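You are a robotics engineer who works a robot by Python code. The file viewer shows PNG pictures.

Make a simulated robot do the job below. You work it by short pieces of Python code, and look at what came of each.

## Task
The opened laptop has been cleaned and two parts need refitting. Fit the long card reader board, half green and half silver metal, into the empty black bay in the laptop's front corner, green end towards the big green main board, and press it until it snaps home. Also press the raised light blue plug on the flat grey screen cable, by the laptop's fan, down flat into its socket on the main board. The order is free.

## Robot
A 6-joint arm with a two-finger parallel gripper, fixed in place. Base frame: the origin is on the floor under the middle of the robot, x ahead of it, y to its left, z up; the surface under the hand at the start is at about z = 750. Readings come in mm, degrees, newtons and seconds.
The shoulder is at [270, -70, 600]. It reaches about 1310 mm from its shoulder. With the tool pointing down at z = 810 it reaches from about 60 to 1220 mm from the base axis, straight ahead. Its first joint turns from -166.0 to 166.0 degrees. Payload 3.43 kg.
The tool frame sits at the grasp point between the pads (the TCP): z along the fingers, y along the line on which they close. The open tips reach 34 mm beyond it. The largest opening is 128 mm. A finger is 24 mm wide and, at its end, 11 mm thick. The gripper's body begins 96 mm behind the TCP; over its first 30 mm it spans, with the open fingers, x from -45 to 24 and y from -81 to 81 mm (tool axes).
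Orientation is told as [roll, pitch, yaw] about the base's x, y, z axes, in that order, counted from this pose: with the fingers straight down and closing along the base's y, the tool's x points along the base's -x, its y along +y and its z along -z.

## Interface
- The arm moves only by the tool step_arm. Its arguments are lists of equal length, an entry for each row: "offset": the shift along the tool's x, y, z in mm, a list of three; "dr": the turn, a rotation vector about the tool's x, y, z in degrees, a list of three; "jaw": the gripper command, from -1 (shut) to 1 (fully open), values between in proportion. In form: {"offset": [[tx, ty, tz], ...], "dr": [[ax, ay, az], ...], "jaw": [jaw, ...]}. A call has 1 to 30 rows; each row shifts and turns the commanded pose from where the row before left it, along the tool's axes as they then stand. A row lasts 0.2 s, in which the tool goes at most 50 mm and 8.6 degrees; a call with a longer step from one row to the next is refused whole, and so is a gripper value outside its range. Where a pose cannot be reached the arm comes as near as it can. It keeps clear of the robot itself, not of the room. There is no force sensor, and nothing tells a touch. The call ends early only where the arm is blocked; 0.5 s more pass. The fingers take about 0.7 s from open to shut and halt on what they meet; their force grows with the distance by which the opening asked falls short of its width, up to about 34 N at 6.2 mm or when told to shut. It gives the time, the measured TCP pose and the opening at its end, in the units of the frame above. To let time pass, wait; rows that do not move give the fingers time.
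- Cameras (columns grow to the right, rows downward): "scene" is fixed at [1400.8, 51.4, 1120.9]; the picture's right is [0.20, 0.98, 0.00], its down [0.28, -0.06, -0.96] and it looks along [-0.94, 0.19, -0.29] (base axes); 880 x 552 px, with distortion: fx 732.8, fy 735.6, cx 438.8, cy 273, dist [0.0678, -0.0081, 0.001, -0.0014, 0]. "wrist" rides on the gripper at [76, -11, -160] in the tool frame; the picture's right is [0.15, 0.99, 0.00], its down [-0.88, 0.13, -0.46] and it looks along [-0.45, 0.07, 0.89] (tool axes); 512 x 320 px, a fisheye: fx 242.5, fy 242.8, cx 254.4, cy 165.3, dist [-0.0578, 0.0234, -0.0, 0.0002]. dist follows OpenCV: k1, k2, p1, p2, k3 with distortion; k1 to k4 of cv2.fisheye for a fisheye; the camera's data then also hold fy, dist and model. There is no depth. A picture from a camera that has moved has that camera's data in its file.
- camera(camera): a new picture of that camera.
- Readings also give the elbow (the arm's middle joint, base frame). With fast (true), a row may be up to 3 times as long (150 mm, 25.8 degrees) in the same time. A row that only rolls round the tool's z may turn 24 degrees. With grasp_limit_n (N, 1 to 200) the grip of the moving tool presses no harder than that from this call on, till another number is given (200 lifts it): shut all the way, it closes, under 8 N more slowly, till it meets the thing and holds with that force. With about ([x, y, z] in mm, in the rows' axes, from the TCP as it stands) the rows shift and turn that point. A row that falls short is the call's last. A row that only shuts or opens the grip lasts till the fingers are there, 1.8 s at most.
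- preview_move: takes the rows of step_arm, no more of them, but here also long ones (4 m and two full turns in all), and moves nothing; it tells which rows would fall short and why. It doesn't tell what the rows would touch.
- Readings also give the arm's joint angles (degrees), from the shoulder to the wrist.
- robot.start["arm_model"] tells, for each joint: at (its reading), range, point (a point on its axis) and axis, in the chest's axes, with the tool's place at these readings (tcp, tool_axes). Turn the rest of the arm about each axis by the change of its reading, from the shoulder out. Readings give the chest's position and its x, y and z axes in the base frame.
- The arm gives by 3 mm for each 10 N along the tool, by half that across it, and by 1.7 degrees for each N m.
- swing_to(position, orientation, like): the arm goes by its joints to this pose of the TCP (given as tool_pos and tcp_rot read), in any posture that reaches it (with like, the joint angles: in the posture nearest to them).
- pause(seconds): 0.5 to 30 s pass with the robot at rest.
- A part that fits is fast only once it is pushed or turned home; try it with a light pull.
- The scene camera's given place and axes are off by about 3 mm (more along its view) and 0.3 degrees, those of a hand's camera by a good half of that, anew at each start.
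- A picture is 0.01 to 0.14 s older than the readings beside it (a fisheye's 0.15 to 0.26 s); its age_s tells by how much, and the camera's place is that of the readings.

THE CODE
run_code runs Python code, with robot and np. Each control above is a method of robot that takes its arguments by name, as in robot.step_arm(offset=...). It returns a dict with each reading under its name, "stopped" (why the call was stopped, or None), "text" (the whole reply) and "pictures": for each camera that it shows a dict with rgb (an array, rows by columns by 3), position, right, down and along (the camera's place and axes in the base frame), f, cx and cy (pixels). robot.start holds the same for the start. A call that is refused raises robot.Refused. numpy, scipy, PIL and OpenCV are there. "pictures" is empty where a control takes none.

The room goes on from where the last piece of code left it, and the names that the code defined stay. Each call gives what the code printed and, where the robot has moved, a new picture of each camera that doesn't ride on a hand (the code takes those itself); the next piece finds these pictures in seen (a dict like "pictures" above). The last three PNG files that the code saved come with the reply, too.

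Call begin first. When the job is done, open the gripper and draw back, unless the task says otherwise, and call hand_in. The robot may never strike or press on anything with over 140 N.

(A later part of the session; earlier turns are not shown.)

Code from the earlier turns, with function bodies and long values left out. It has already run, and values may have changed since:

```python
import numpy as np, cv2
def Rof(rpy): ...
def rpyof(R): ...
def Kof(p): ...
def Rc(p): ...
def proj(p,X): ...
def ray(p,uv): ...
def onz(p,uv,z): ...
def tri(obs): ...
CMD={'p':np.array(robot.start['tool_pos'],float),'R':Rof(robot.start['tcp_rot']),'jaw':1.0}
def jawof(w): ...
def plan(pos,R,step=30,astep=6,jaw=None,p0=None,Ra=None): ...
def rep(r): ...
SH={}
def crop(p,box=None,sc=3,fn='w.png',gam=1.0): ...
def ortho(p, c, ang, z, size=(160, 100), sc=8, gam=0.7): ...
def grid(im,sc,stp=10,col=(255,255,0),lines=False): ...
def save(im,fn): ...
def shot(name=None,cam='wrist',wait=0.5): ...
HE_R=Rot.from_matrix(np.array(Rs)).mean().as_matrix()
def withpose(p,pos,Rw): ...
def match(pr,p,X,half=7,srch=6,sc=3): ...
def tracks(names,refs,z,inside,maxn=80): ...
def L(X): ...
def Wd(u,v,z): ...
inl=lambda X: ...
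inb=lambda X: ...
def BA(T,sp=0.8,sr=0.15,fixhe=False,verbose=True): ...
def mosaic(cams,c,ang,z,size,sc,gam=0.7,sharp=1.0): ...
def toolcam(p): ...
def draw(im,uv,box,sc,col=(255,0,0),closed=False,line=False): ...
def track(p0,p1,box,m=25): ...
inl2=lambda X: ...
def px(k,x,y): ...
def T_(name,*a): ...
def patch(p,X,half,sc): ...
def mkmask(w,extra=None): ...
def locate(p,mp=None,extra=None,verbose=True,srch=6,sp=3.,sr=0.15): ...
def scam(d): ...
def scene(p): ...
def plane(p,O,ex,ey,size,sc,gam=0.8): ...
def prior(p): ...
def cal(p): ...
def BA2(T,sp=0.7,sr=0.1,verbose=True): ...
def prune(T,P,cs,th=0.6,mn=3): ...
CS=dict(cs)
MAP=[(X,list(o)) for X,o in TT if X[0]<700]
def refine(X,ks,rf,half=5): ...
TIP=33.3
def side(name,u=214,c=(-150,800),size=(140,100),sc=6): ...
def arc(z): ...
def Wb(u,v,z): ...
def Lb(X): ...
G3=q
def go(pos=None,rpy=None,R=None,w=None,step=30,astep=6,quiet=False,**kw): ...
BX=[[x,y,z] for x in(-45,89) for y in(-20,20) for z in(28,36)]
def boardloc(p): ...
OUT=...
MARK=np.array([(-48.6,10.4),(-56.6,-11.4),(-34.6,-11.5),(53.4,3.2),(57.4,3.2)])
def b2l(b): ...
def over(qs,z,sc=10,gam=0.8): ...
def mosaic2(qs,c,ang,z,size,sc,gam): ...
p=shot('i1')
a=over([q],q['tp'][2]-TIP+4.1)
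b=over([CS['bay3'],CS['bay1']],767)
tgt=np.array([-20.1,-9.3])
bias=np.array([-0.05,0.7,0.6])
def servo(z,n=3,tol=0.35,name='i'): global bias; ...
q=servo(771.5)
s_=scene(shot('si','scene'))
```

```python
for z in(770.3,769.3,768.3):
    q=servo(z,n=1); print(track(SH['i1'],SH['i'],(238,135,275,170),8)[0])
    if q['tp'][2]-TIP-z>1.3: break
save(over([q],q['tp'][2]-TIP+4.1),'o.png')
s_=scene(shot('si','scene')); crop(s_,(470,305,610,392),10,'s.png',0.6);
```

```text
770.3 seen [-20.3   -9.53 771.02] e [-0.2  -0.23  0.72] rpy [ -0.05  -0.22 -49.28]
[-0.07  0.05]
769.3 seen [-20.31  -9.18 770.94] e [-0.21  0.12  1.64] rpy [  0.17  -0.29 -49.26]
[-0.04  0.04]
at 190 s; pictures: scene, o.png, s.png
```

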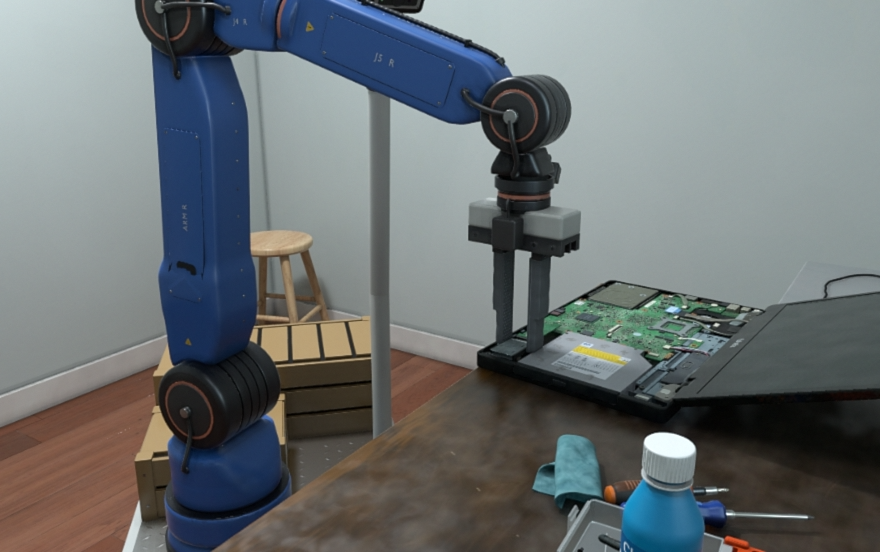

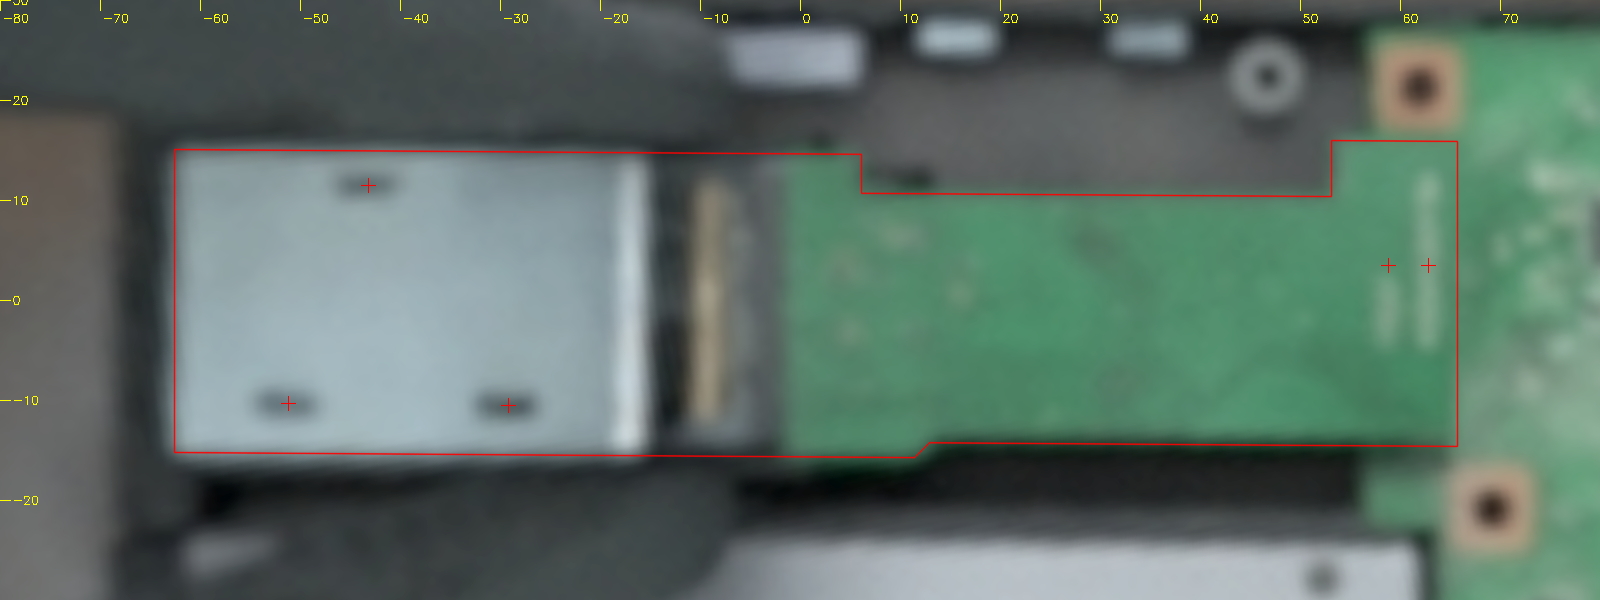

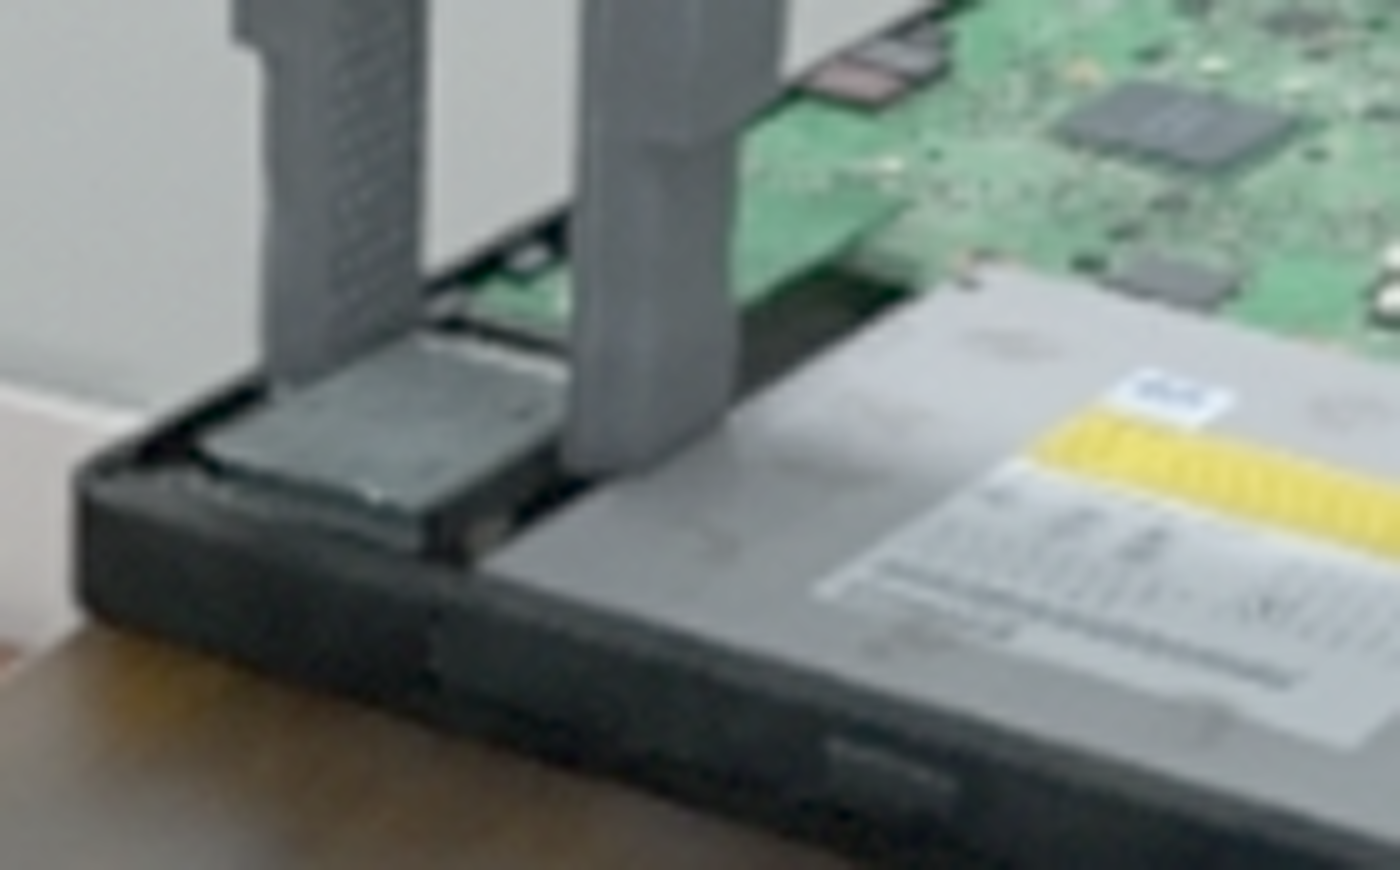

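```python
tgt=np.array([-20.05,-9.3])
q=servo(770.5,n=3,tol=0.35)
e=L(q['tp'])[:2]-tgt
if np.abs(e).max()<0.5:
    go(w=38.5); robot.pause(seconds=0.5)
    p=shot('r0'); q=locate(p,extra=BX)
    go(CMD['p']+[0,0,8],step=3); go(CMD['p']+[0,0,10],w=70,step=6)
    p=shot('r1'); q1=locate(p,extra=BX)
    save(np.vstack([over([q],771.6),over([q1],771.6)]),'o.png')
    s_=scene(shot('sr','scene')); crop(s_,(470,305,610,392),10,'s.png',0.6);
```

```text
770.5 seen [-20.06  -9.4  771.11] e [-0.01 -0.1   0.61] rpy [ -0.07  -0.31 -49.26]
t 191.3 pos [580.4, 327.3, 803.7] rot [-0.2, 0.0, -49.3] w 38.0 err [-1.   0.6  0.5] stop None
n 114 rms 0.21 cmd [-20.3  -10.73 803.2 ] seen [-19.73  -9.45 804.83] drot [-0.43 -0.09  0.31] read [-19.19 -10.34 803.7 ]
t 193.4 pos [579.5, 326.6, 811.7] rot [-0.2, 0.0, -49.3] w 38.0 err [-1.9 -0.1  0.5] stop None
t 194.1 pos [580.5, 327.0, 822.1] rot [-0.2, 0.1, -49.2] w 70.2 err [-0.9  0.3  0.9] stop None
n 110 rms 0.19 cmd [-20.3  -10.73 821.2 ] seen [-19.55  -9.71 822.74] drot [-0.44 -0.01  0.33] read [-19.55 -10.3  821.7 ]
at 195 s; pictures: scene, o.png, s.png
```

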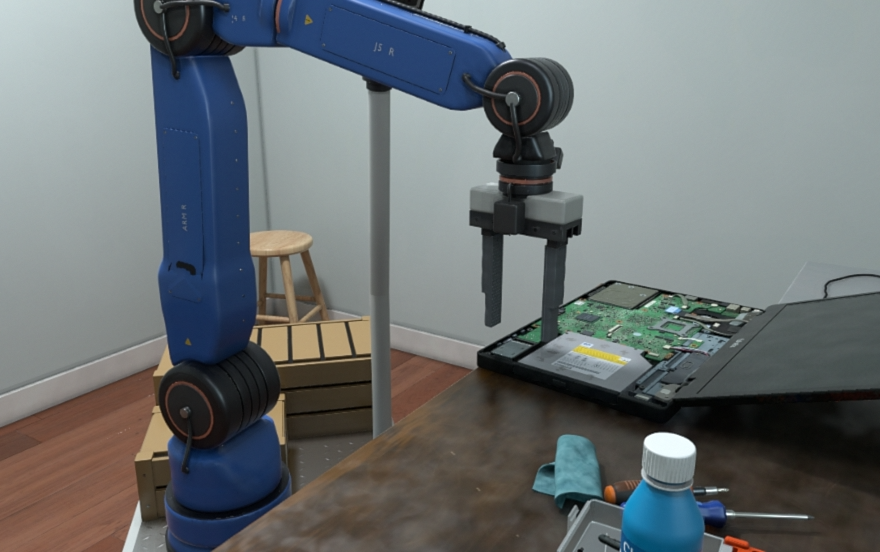

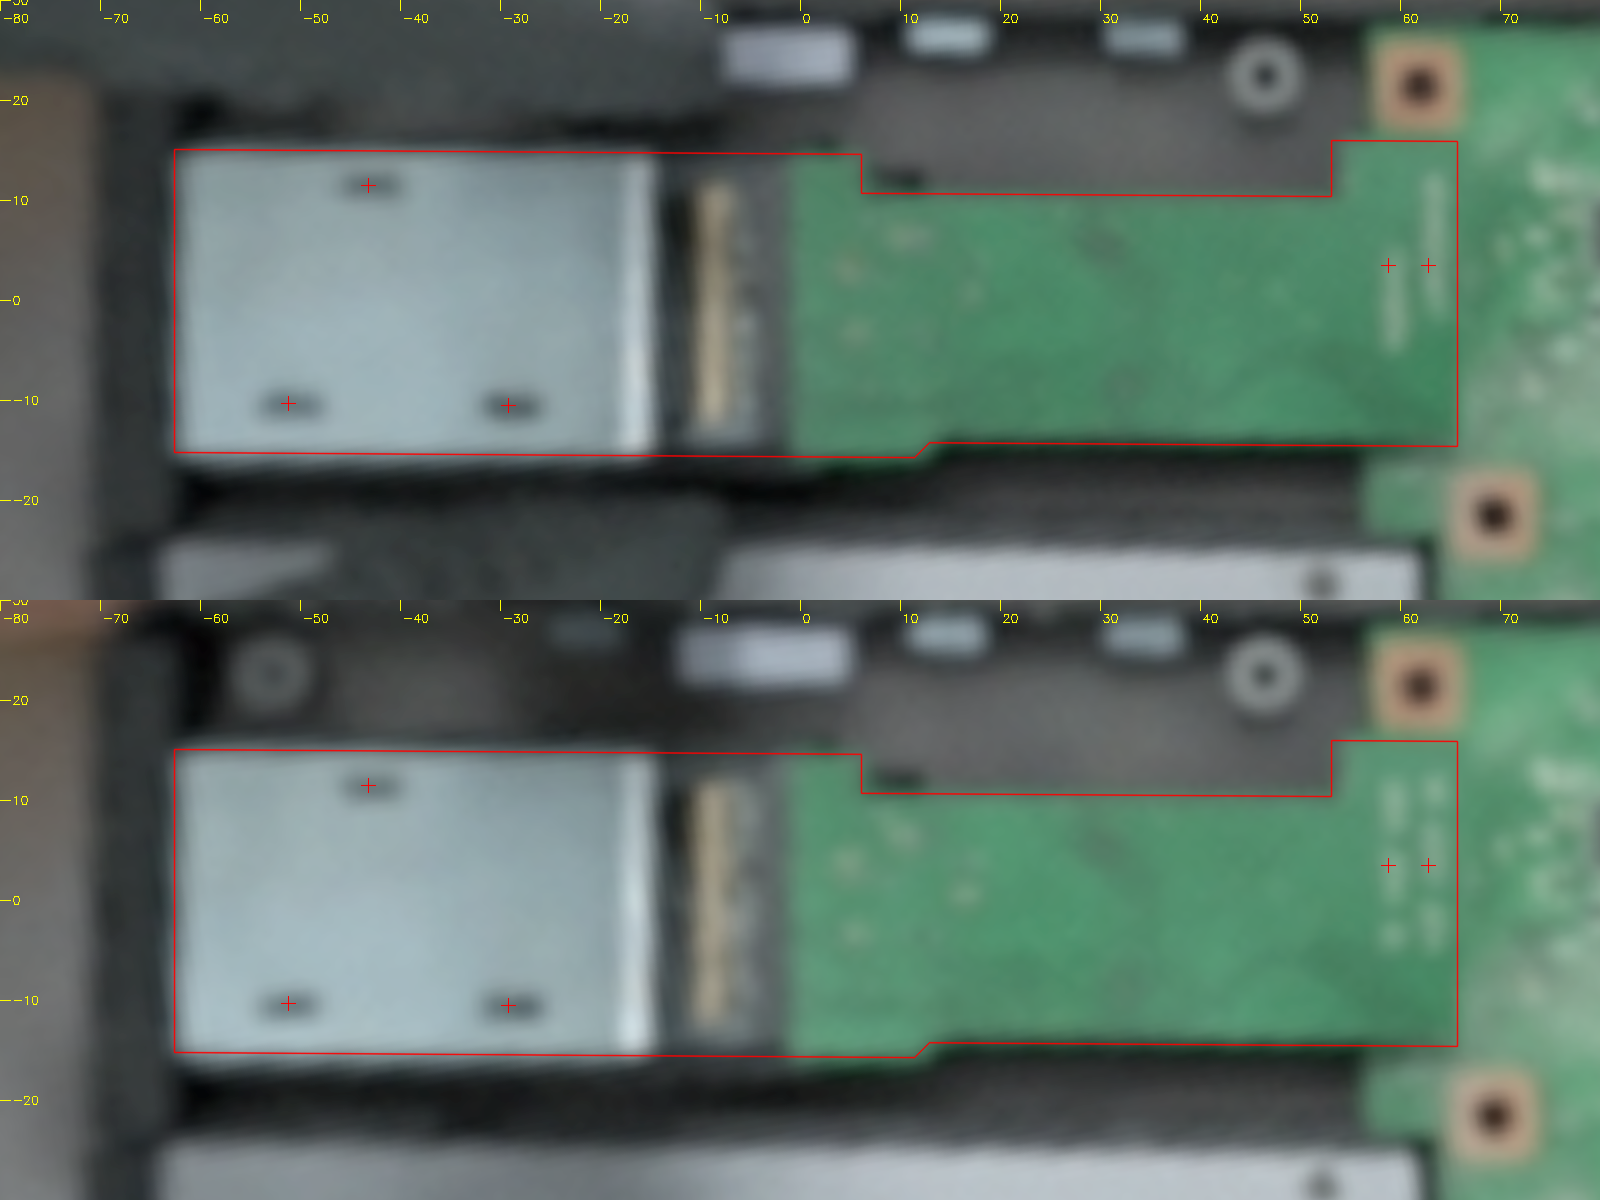

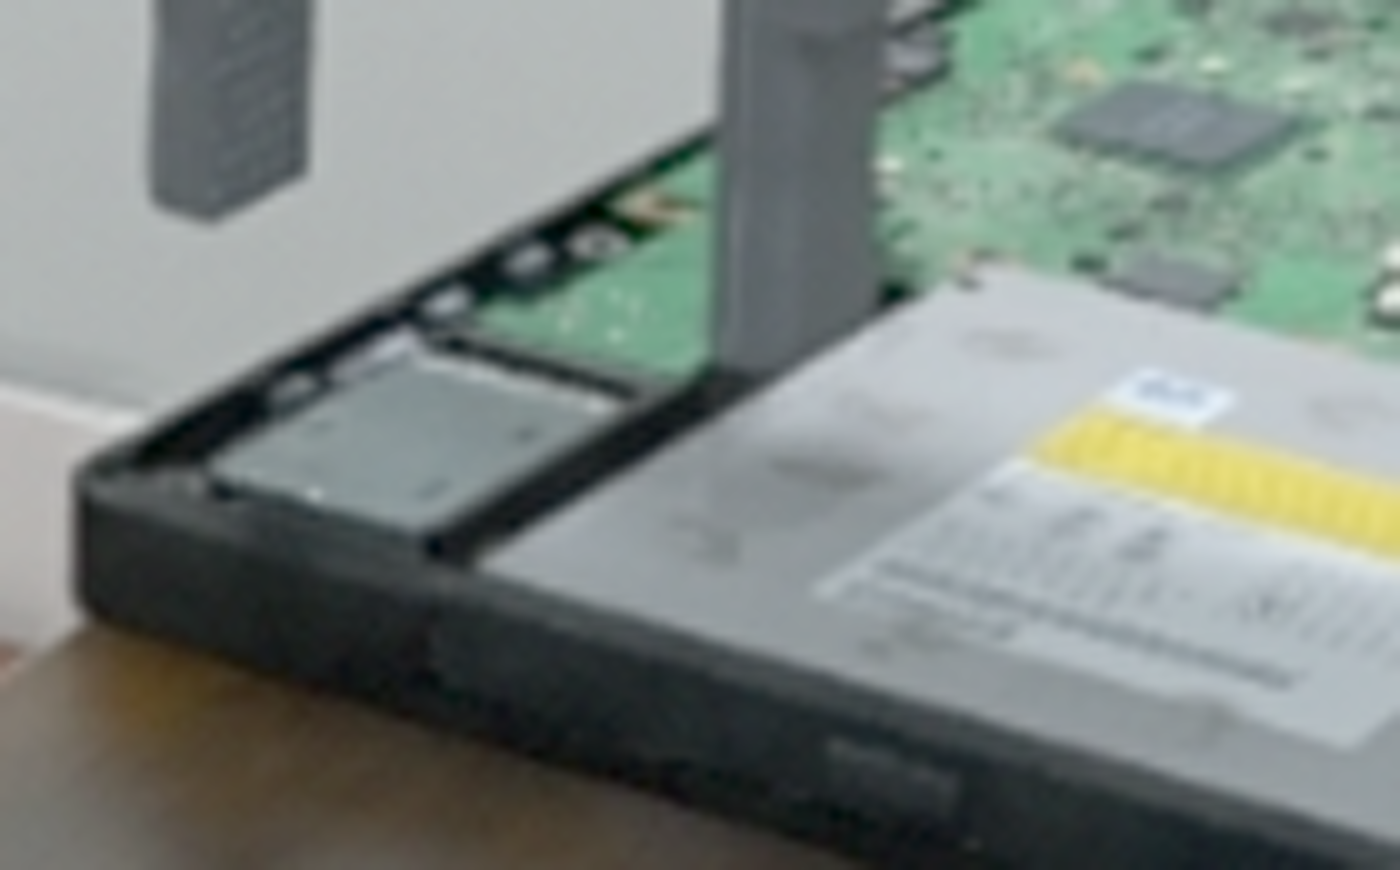

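```python
BX=[[x,y,z] for x in(-45,89) for y in(-20,20) for z in(28,36)]
MAPall=MAP
MAP=[m for m in MAPall if not(-70<L(m[0])[0]<76 and -35<L(m[0])[1]<15.5) and not (195<L(m[0])[0]<262 and L(m[0])[1]<-95)]
print(len(MAP))
def survey(tag):
    qs=[]
    for i,(u,v,z,yw) in enumerate([(-20,-9.5,822,-49.4),(-55,-9.5,822,-49.4),(25,-9.5,822,-49.4),(10,-50,822,-49.4),(10,30,822,-49.4)]):
        go(Wd(u,v,z),[0,0,yw],w=128,quiet=True); p=shot(f'{tag}{i}'); q=locate(p,verbose=False); q['mask']=mkmask(128); qs.append(q)
    go(Wd(60,-9.5,900),quiet=True); SH[tag+'s']=scene(shot(None,'scene'))
    return qs
def heights(qs):
    out=[]
    for b in [(-48.6,10.4),(-56.6,-11.4),(-34.6,-11.5),(-22,13),(-22,-15),(-7,13),(0.7,10),(6,-16),(47.7,10),(55,3)]:
        l=b2l(np.array([b]))[0]; X=Wd(l[0]+.4,l[1],772)
        for _ in range(2):
            o=[(qs[0],proj(qs[0],X)[0])]
            for q in qs[1:]:
                m=match(qs[0],q,X,half=4 if b[0]<50 else 7,srch=2.5)
                if m and m[1]>0.8:o.append((q,m[0]))
            if len(o)>2: X=tri(o)[0]
        print(b,L(X),len(o)); out.append(L(X))
    return np.array(out)
QA=survey('A'); HA=heights(QA)
crop(SH['As'],(470,305,610,392),10,'s.png',0.6); save(over(QA[:3],772),'o.png')
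```

```text
268
(-48.6, 10.4) [-44.57   2.67 770.15] 5
(-56.6, -11.4) [-51.06 -19.1  772.07] 5
(-34.6, -11.5) [-28.69 -19.38 771.88] 5
(-22, 13) [-16.99   5.07 770.8 ] 5
(-22, -15) [-16.47 -23.02 771.22] 5
(-7, 13) [ -0.55   4.93 770.19] 5
(0.7, 10) [  5.11   1.74 769.38] 5
(6, -16) [ 11.54 -24.36 771.25] 5
(47.7, 10) [ 53.61   1.44 771.35] 5
(55, 3) [ 60.71  -6.62 772.37] 3
at 204 s; pictures: scene, s.png, o.png
```

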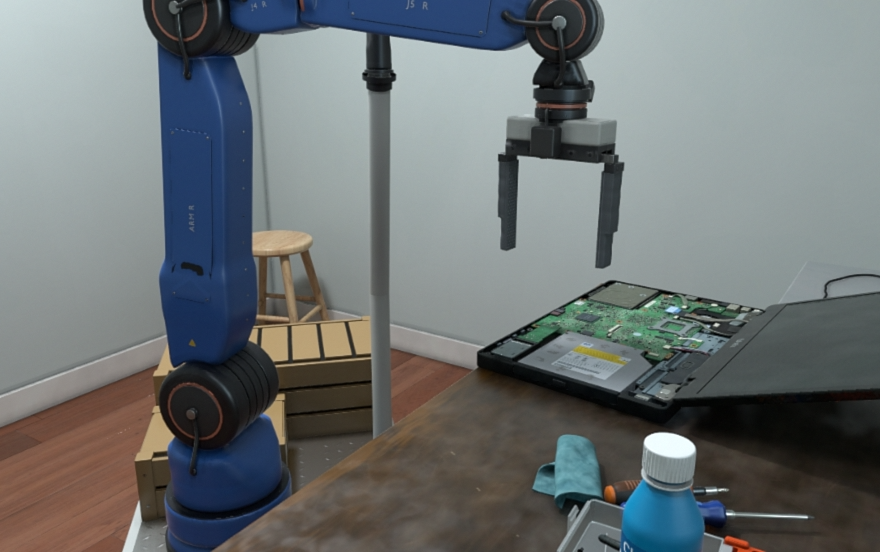

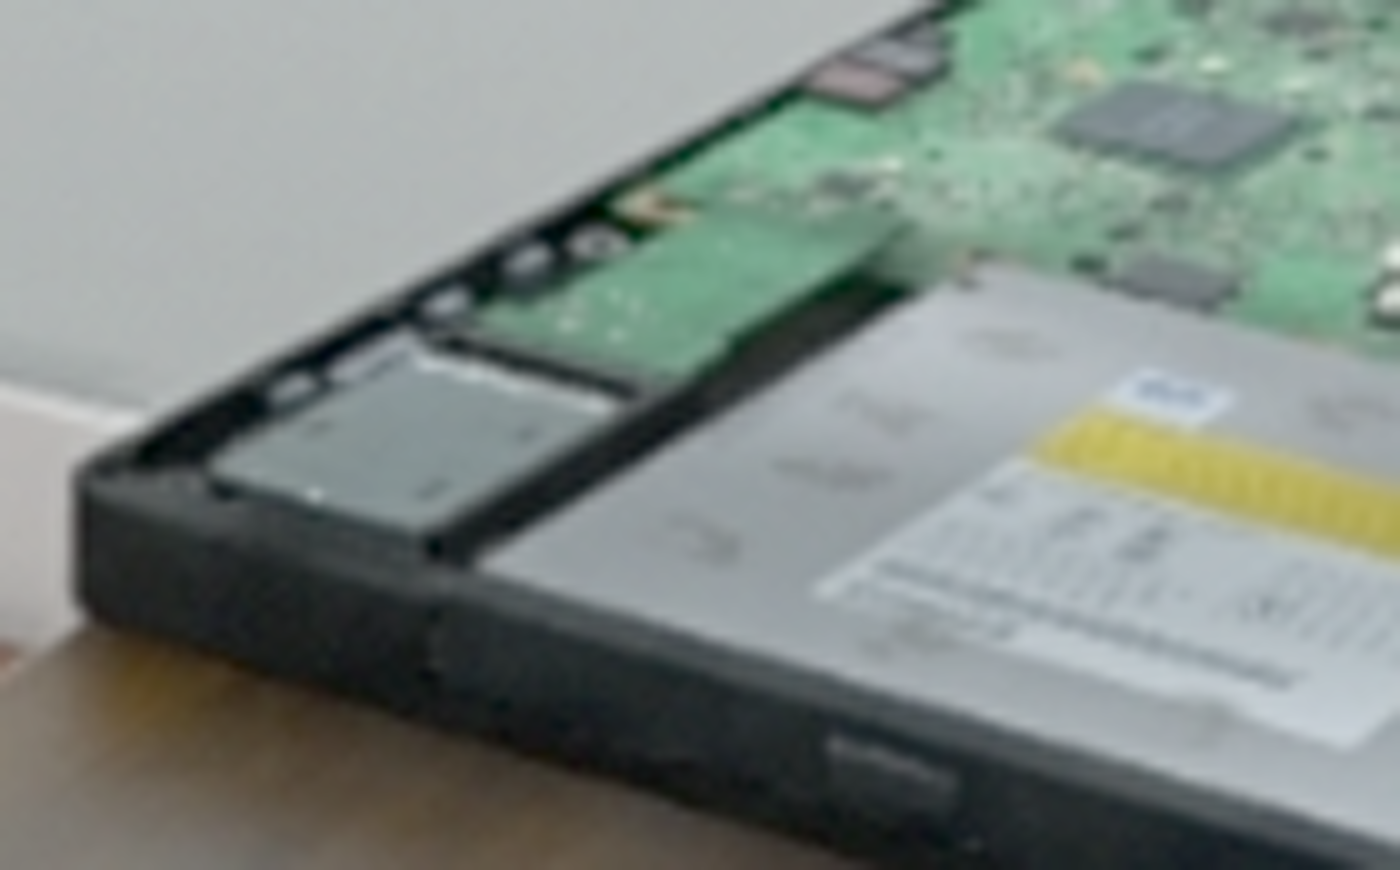

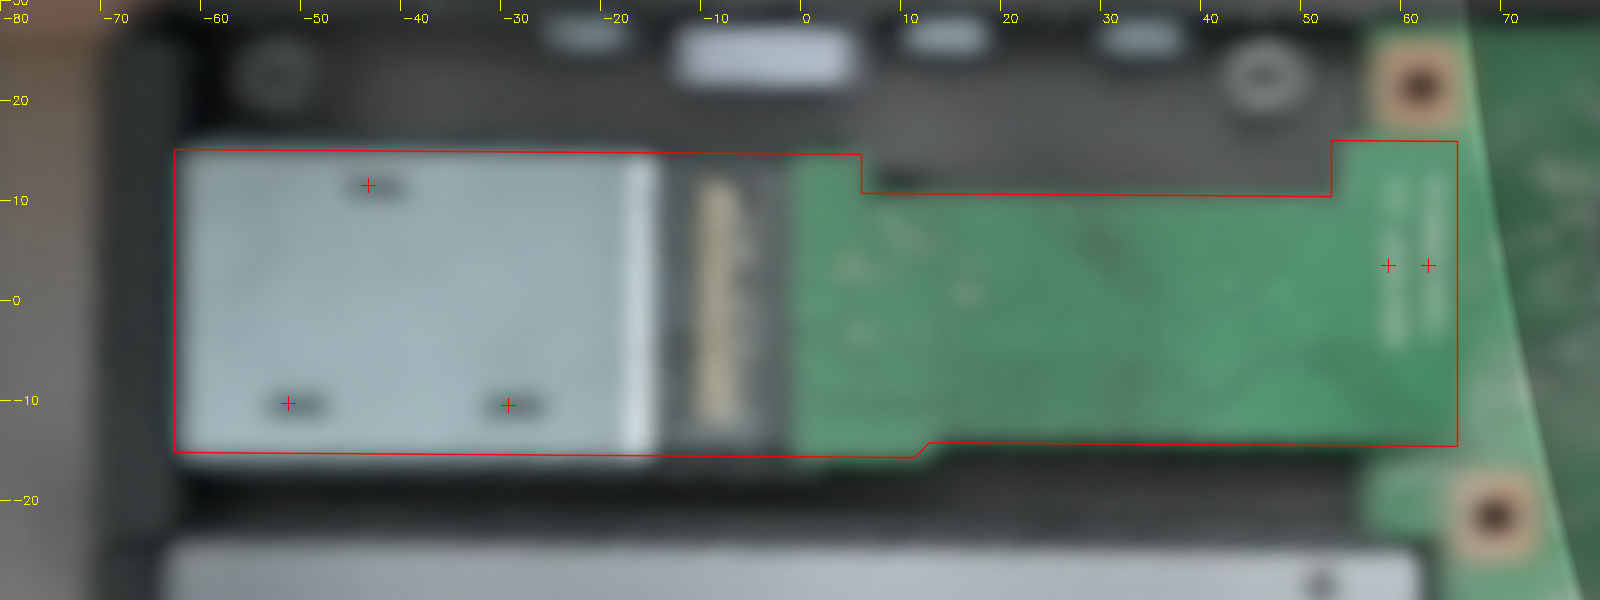

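```python
go(Wd(55,-8.5,830),[0.08,0.1,-49.58],w=0,grasp_limit_n=200)
def press(u,v,zs,tag,maxd=7.5):
    go(Wd(u,v,778+TIP),step=8,quiet=True); out=[]
    for z in zs:
        go(Wd(u,v,z+TIP-0.8),step=2,quiet=True)
        p=shot(f'{tag}{z}'); q=locate(p,verbose=False); s=L(q['tp'])-[0,0,TIP]
        print(z,'tip seen',s,'over',round(s[2]-z,2),'read',round(p['tool_pos'][2]-TIP,1),rpyof(q['tR'])); out.append(q)
        if s[2]-z>maxd: break
    return out
PG=press(55,-8.5,[775,773.5,772.5,771.5,770.5,769.5,768.5,767.5,766.5,765.5],'pg',5.5)
s_=scene(shot('spg','scene')); crop(s_,(470,305,610,392),10,'s.png',0.6); save(over(PG[-1:],771),'o.png')
```

```text
t 205.7 pos [528.0, 379.7, 829.4] rot [-0.1, -0.1, -49.6] w 0.0 err [-2.3 -2.4 -0.6] stop None
775 tip seen [ 55.15  -7.02 774.83] over -0.17 read 775.5 [ -0.02  -0.19 -49.56]
773.5 tip seen [ 54.76  -7.76 773.11] over -0.39 read 772.5 [ -0.    -0.14 -49.55]
772.5 tip seen [ 54.99  -6.87 772.15] over -0.35 read 772.3 [  0.06  -0.13 -49.57]
771.5 tip seen [ 54.93  -7.03 772.01] over 0.51 read 772.3 [ -0.07  -0.08 -49.55]
770.5 tip seen [ 54.9   -7.1  771.89] over 1.39 read 772.2 [ -0.08  -0.05 -49.55]
769.5 tip seen [ 54.85  -7.01 771.96] over 2.46 read 772.2 [  0.01   0.04 -49.53]
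768.5 tip seen [ 54.84  -7.13 771.97] over 3.47 read 772.2 [ -0.08   0.   -49.57]
767.5 tip seen [ 54.83  -7.21 771.96] over 4.46 read 772.2 [ -0.08  -0.01 -49.58]
766.5 tip seen [ 54.85  -7.24 771.95] over 5.45 read 772.1 [ -0.07   0.   -49.62]
765.5 tip seen [ 54.84  -7.29 771.92] over 6.42 read 772.1 [ -0.04  -0.01 -49.61]
at 217 s; pictures: scene, s.png, o.png
```

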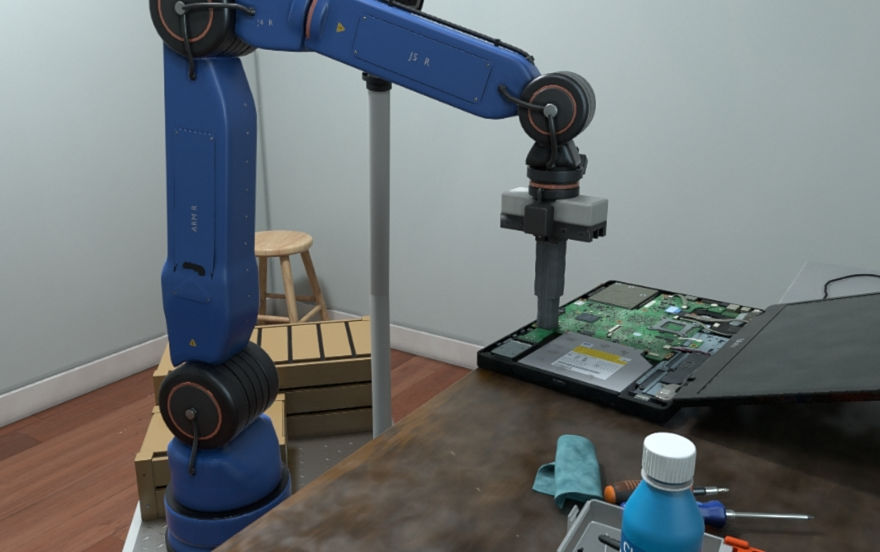

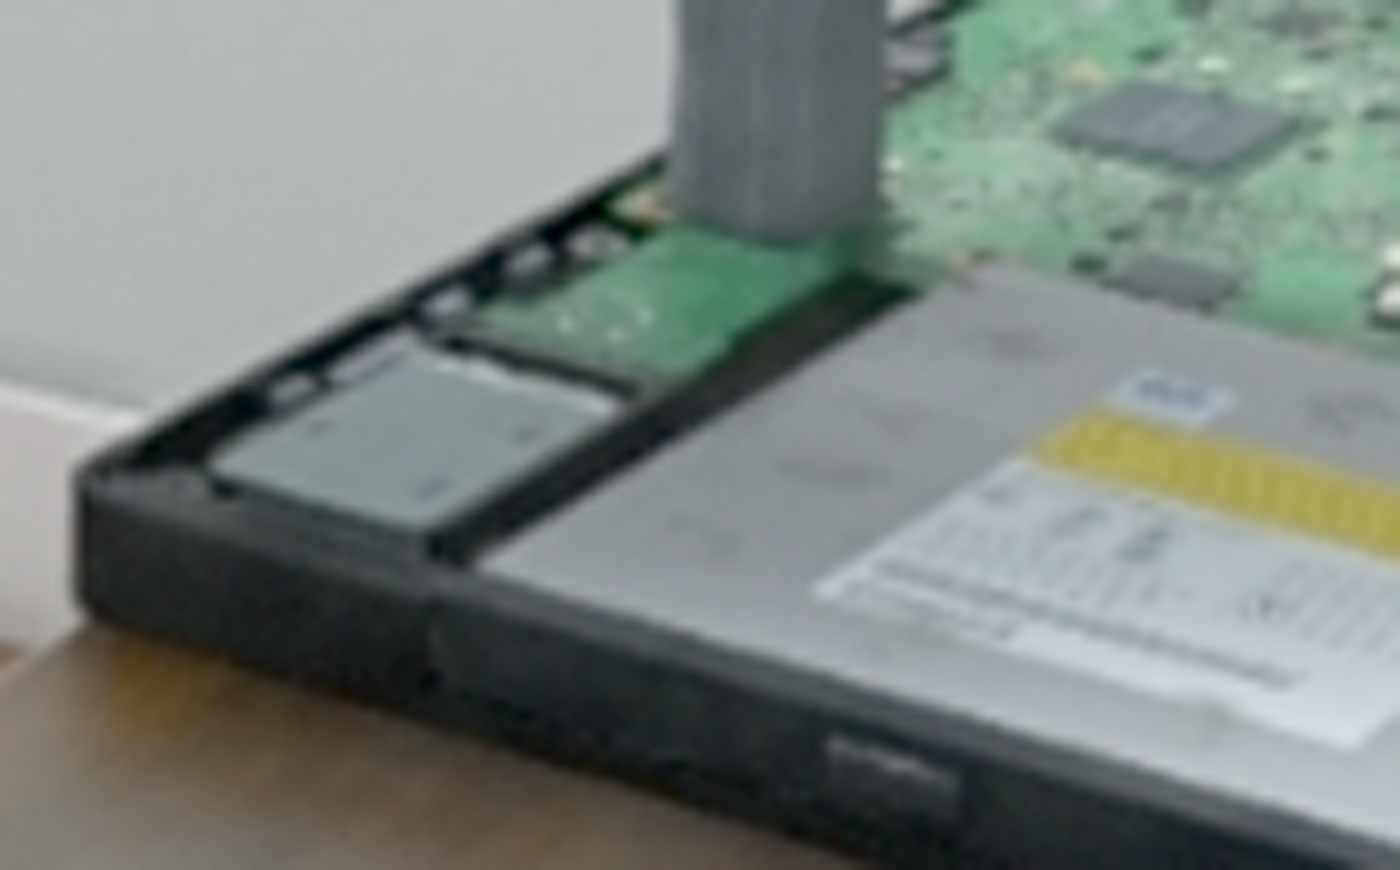

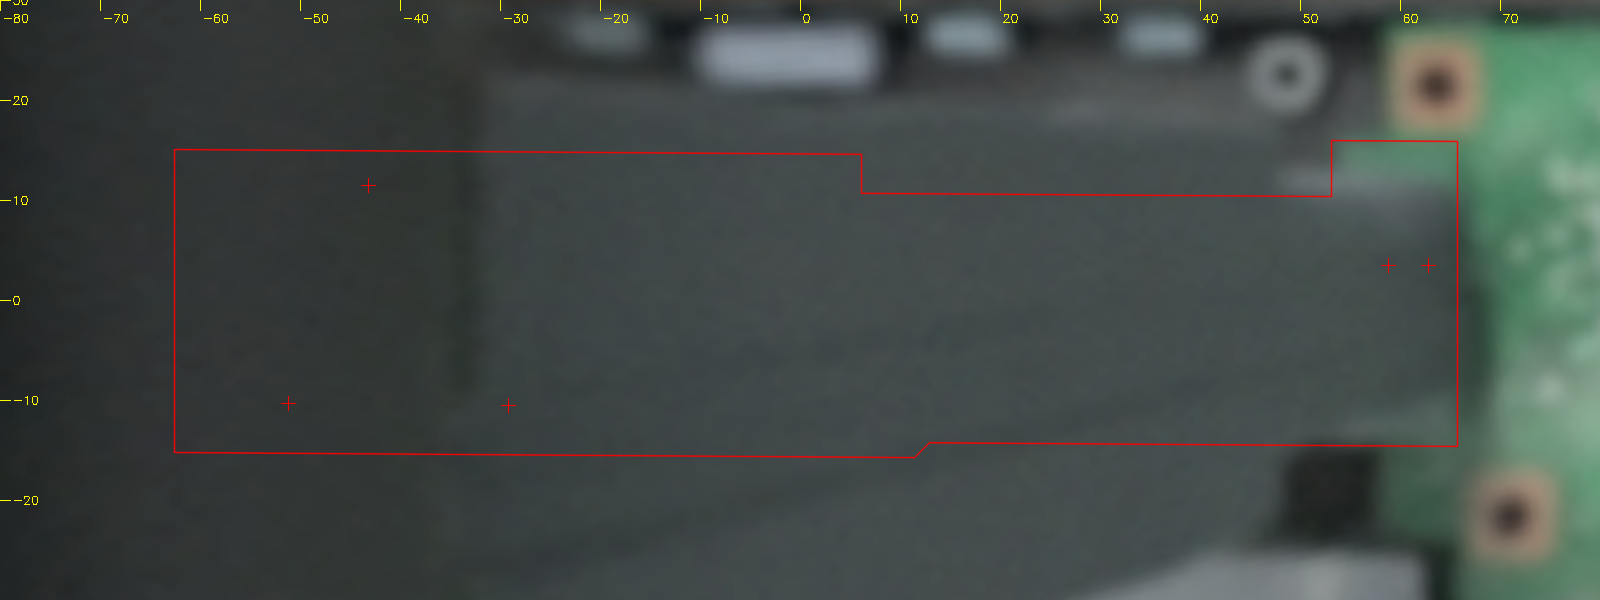

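```python
go(Wd(55,-8.5,780+TIP),step=3,quiet=True)
PS=press(-32,-10.5,[775,773.5,772.5,771.5,770.5,769.5,768.5,767.5,766.5,765.5,764.5,763.5],'ps',5.5)
s_=scene(shot('sps','scene')); crop(s_,(470,305,610,392),10,'s.png',0.6); save(over(PS[-1:],771),'o.png')
```

```text
775 tip seen [-31.45  -9.2  774.52] over -0.48 read 774.1 [ -0.09  -0.32 -49.56]
773.5 tip seen [-31.15  -9.25 772.86] over -0.64 read 773.0 [ -0.12  -0.3  -49.57]
772.5 tip seen [-31.47  -9.62 772.83] over 0.33 read 773.0 [ -0.14  -0.22 -49.52]
771.5 tip seen [-31.49  -9.49 772.73] over 1.23 read 773.0 [  0.03  -0.16 -49.57]
770.5 tip seen [-31.45  -9.53 772.83] over 2.33 read 772.9 [ -0.12  -0.19 -49.56]
769.5 tip seen [-31.43  -9.51 772.79] over 3.29 read 772.9 [ -0.06  -0.22 -49.56]
768.5 tip seen [-31.5   -9.56 772.71] over 4.21 read 772.9 [ -0.11  -0.13 -49.55]
767.5 tip seen [-31.53  -9.44 772.75] over 5.25 read 772.9 [  0.04  -0.1  -49.58]
766.5 tip seen [-31.46  -9.43 772.66] over 6.16 read 772.9 [  0.05  -0.19 -49.57]
at 230 s; pictures: scene, s.png, o.png
```

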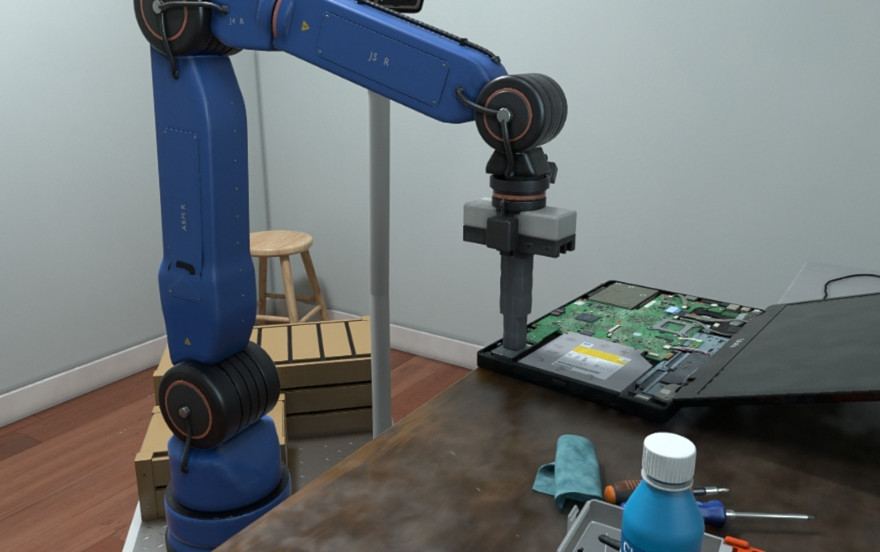

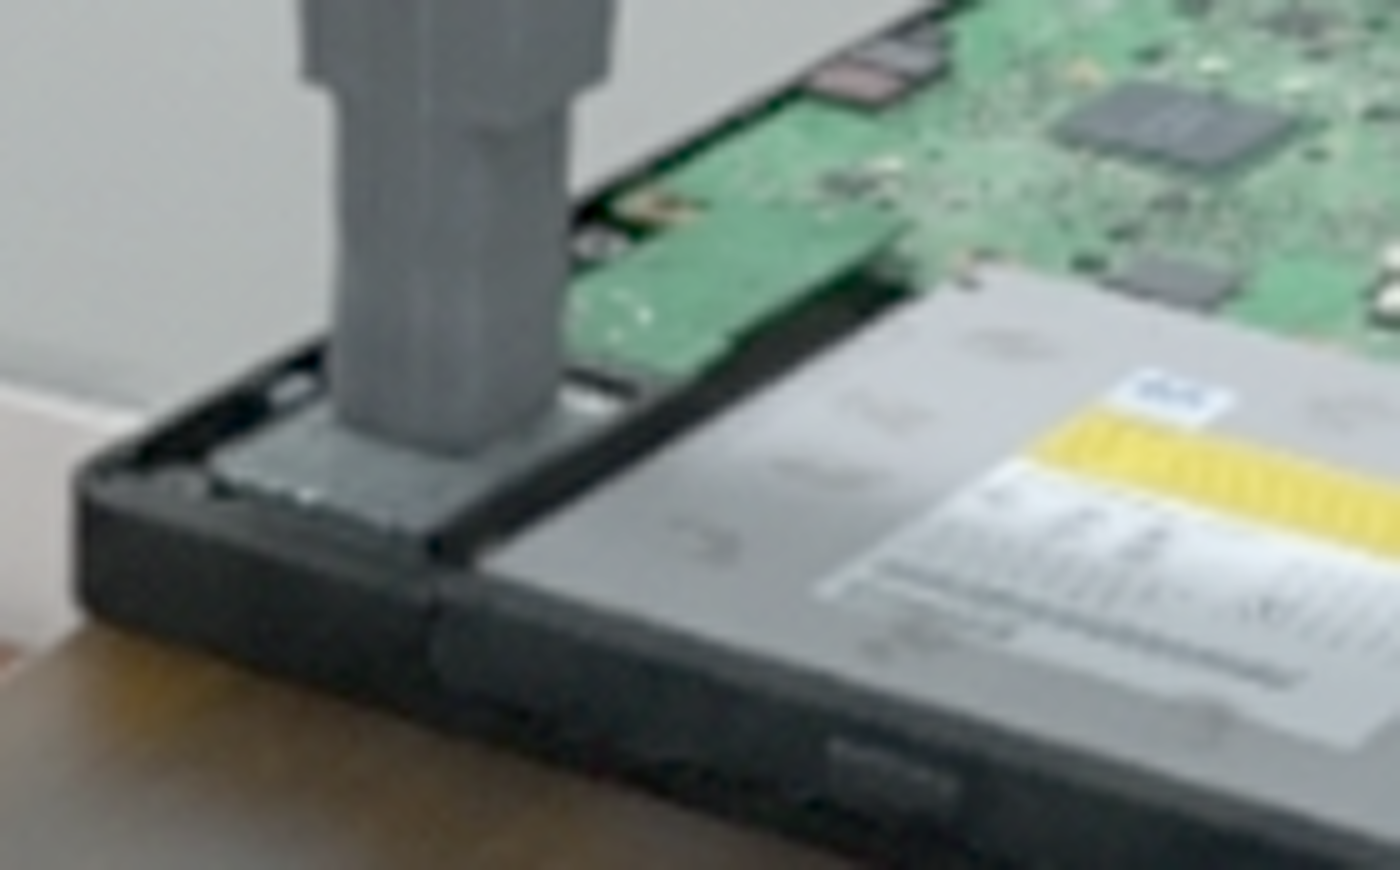

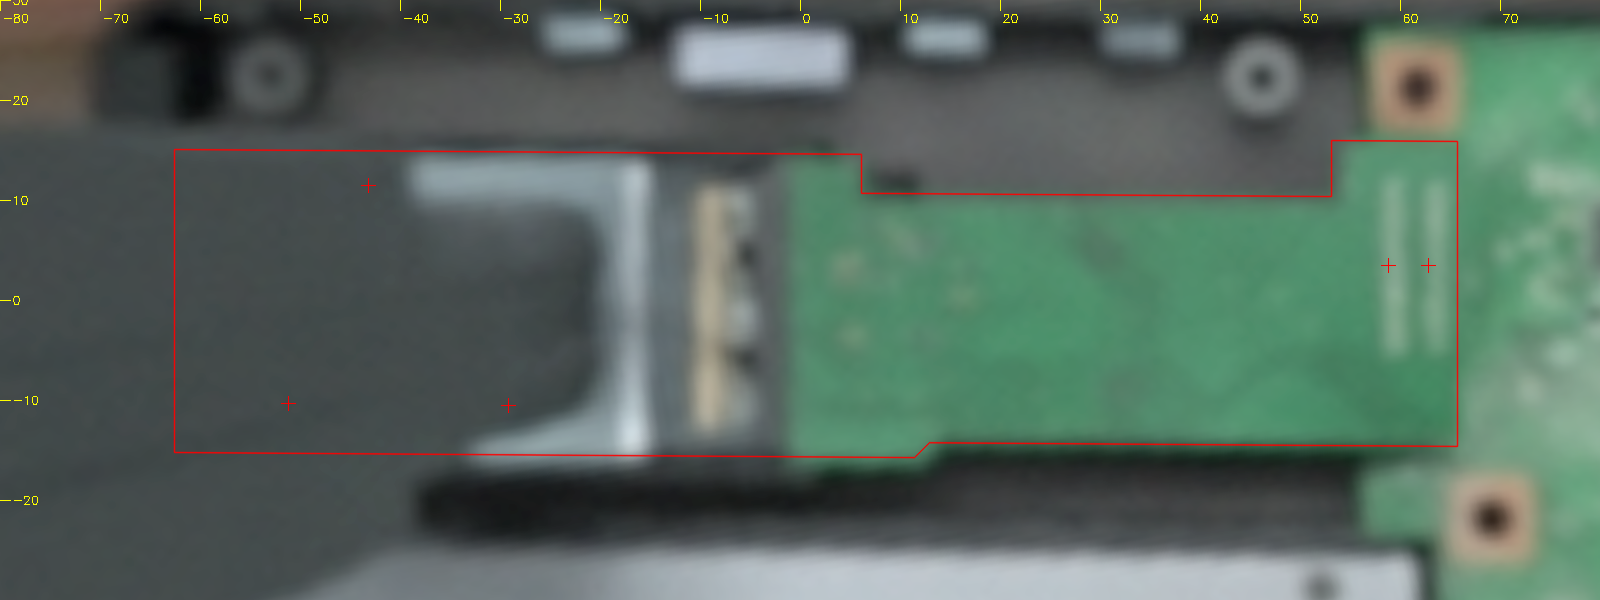

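```python
go(Wd(-32,-10.5,780+TIP),step=3,quiet=True)
go(Wd(-20,-10.7,780+TIP),w=40)
tgt=np.array([-20.,-9.5]); bias=np.array([0.4,1.1,0.5])
q=servo(773,n=2,tol=0.5,name='k')
for i in range(4):
    q=servo(771.2,n=1,name='k'); e=q['tp'][2]-TIP
    if e<771.55: break
    bias[2]+=0.6
K0=q
r=go(w=0,grasp_limit_n=2.5); rep(robot.pause(seconds=2))
p=shot('k1'); K1=locate(p)
save(np.vstack([over([K0],772),over([K1],772)]),'o.png')
```

```text
t 232.6 pos [581.0, 326.0, 814.1] rot [-0.1, -0.1, -49.7] w 39.9 err [-0.2 -0.9  0.8] stop None
773 seen [-20.64  -9.25 773.17] e [-0.64  0.25  0.17] rpy [ -0.08  -0.37 -49.55]
773 seen [-20.27  -9.27 772.44] e [-0.27  0.23 -0.56] rpy [ -0.04  -0.34 -49.57]
771.2 seen [-19.97  -9.23 771.25] e [0.03 0.27 0.05] rpy [ -0.03  -0.32 -49.56]
t 238.4 pos [580.1, 325.2, 804.4] rot [0.2, 0.0, -49.6] w 33.5 err [-1.1 -1.7  0.4] stop None
t 240.4 pos [580.1, 325.2, 804.4] rot [0.2, 0.0, -49.6] w 33.5 err [-1.1 -1.7  0.4] stop None
n 119 rms 0.30 cmd [-20.02 -10.75 804.  ] seen [-19.92  -9.48 805.22] drot [-0.45 -0.48 -0.01] read [-20.58  -8.74 804.4 ]
at 241 s; pictures: scene, o.png
```

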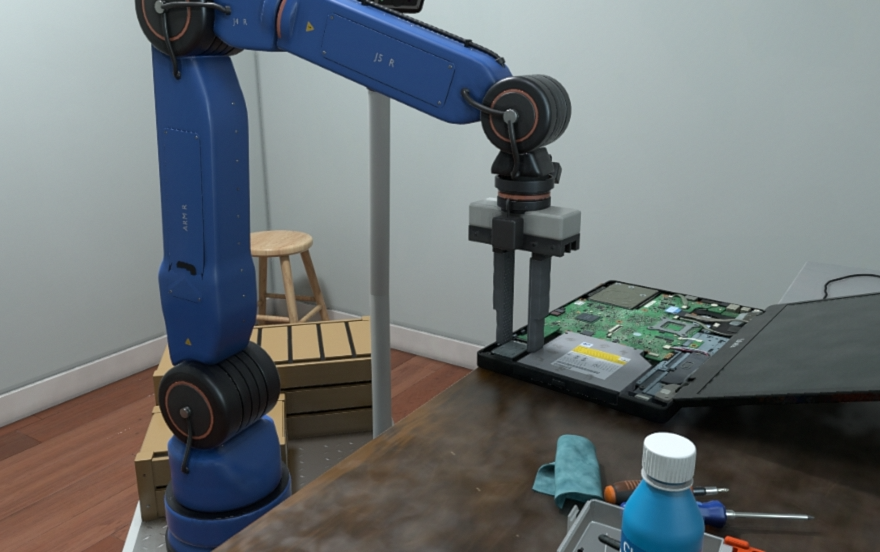

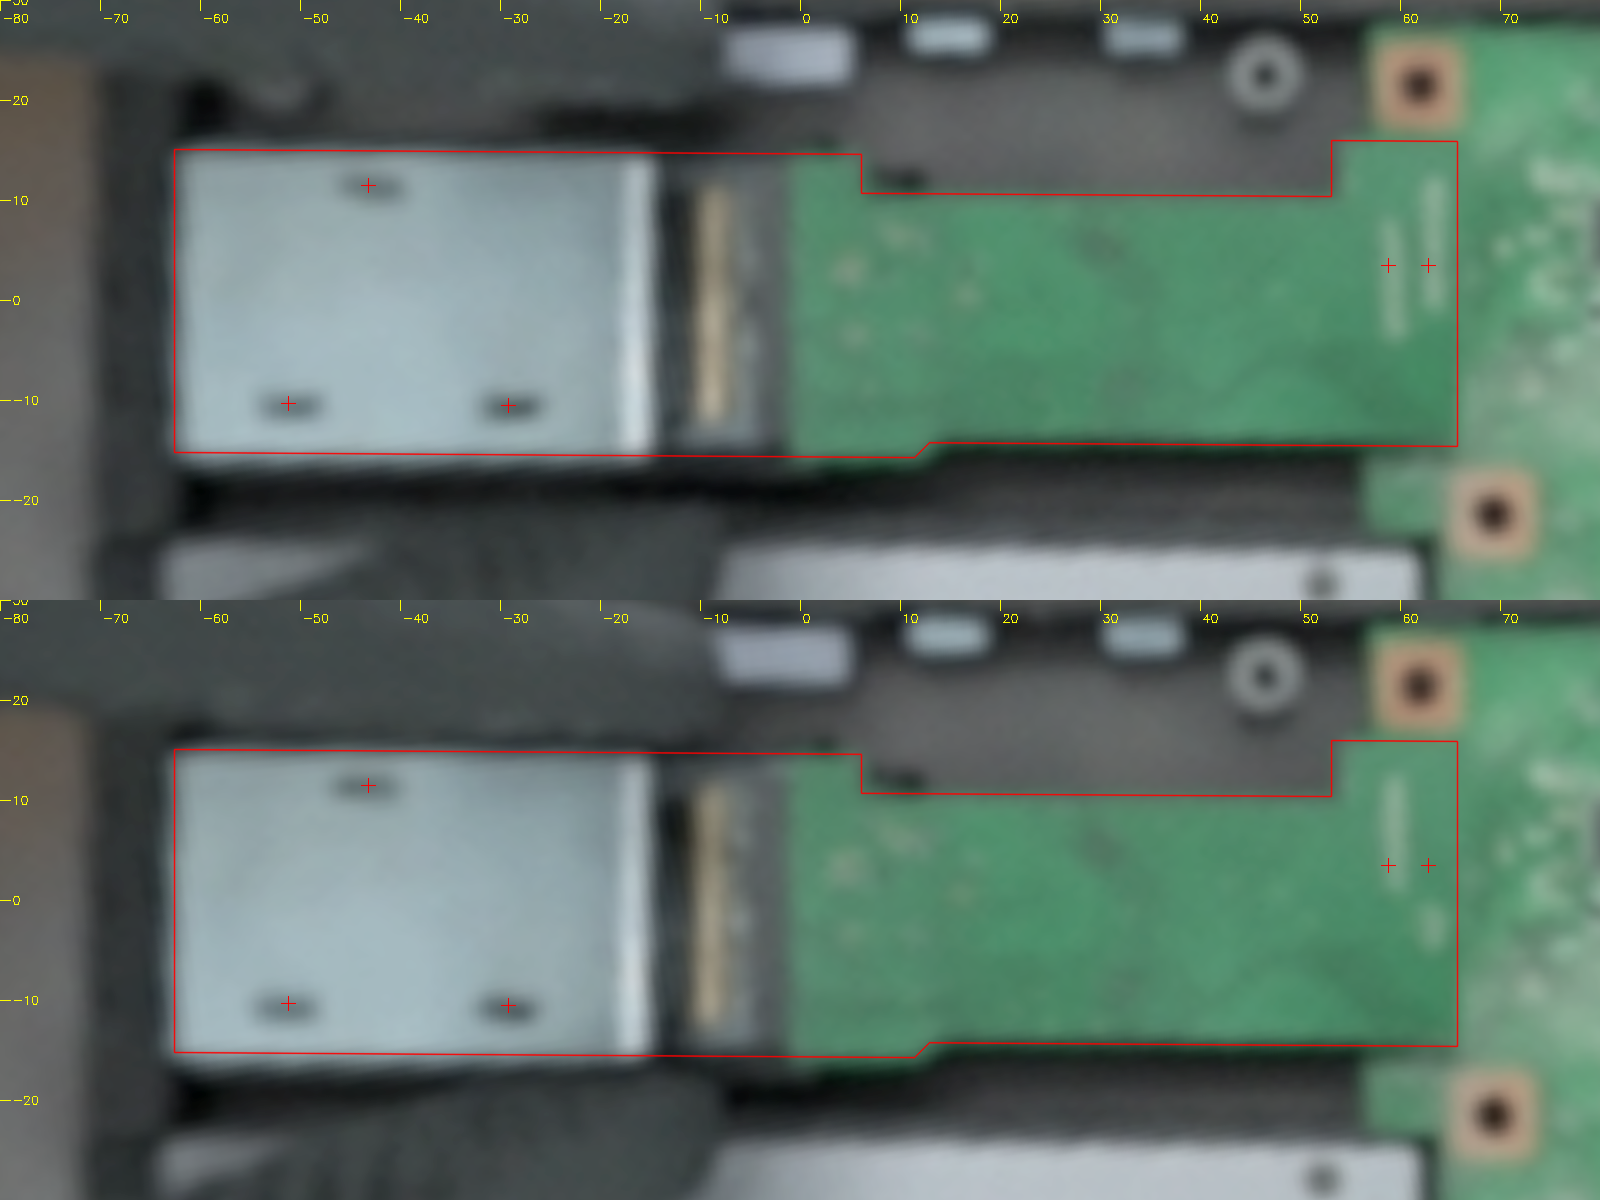

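```python
s0=scene(shot('sk0','scene'))
go(CMD['p']+[0,0,2.5],step=1.3)
p=shot('k2'); K2=locate(p)
print('board in hand cam',track(SH['k1'],p,(238,135,275,170),8),track(SH['k1'],p,(256,45,290,110),8))
s1=scene(shot('sk1','scene'))
for nm,s in(('before pull',s0),('pull',s1)):
    print(nm,track(SH['As'],s,(492,347,514,358),4),track(SH['As'],s,(545,325,560,336),4))
save(np.vstack([over([K1],772),over([K2],772)]),'o.png')
save(np.hstack([crop(s,(480,315,570,370),10,None,0.6) for s in(s0,s1)]),'s.png')
```

```text
t 242.2 pos [580.3, 326.7, 803.6] rot [0.1, 0.0, -49.6] w 33.5 err [-0.9 -0.2 -2.9] stop None
n 121 rms 0.30 cmd [-20.02 -10.75 806.5 ] seen [-19.58  -9.5  806.45] drot [-0.47 -0.43  0.02] read [-19.51  -9.94 803.7 ]
board in hand cam (array([-0.18, -0.15], dtype=float32), 0.9935688526411883) (array([-0.25,  0.41], dtype=float32), 0.9969485927795586)
before pull (array([ 0.3 , -0.02], dtype=float32), 0.9760519491404179) (array([-0.06, -0.4 ], dtype=float32), 0.9742649371692308)
pull (array([ 0.45, -0.08], dtype=float32), 0.9750732705527372) (array([-0.06, -0.42], dtype=float32), 0.9748001907663687)
at 243 s; pictures: scene, o.png, s.png
```

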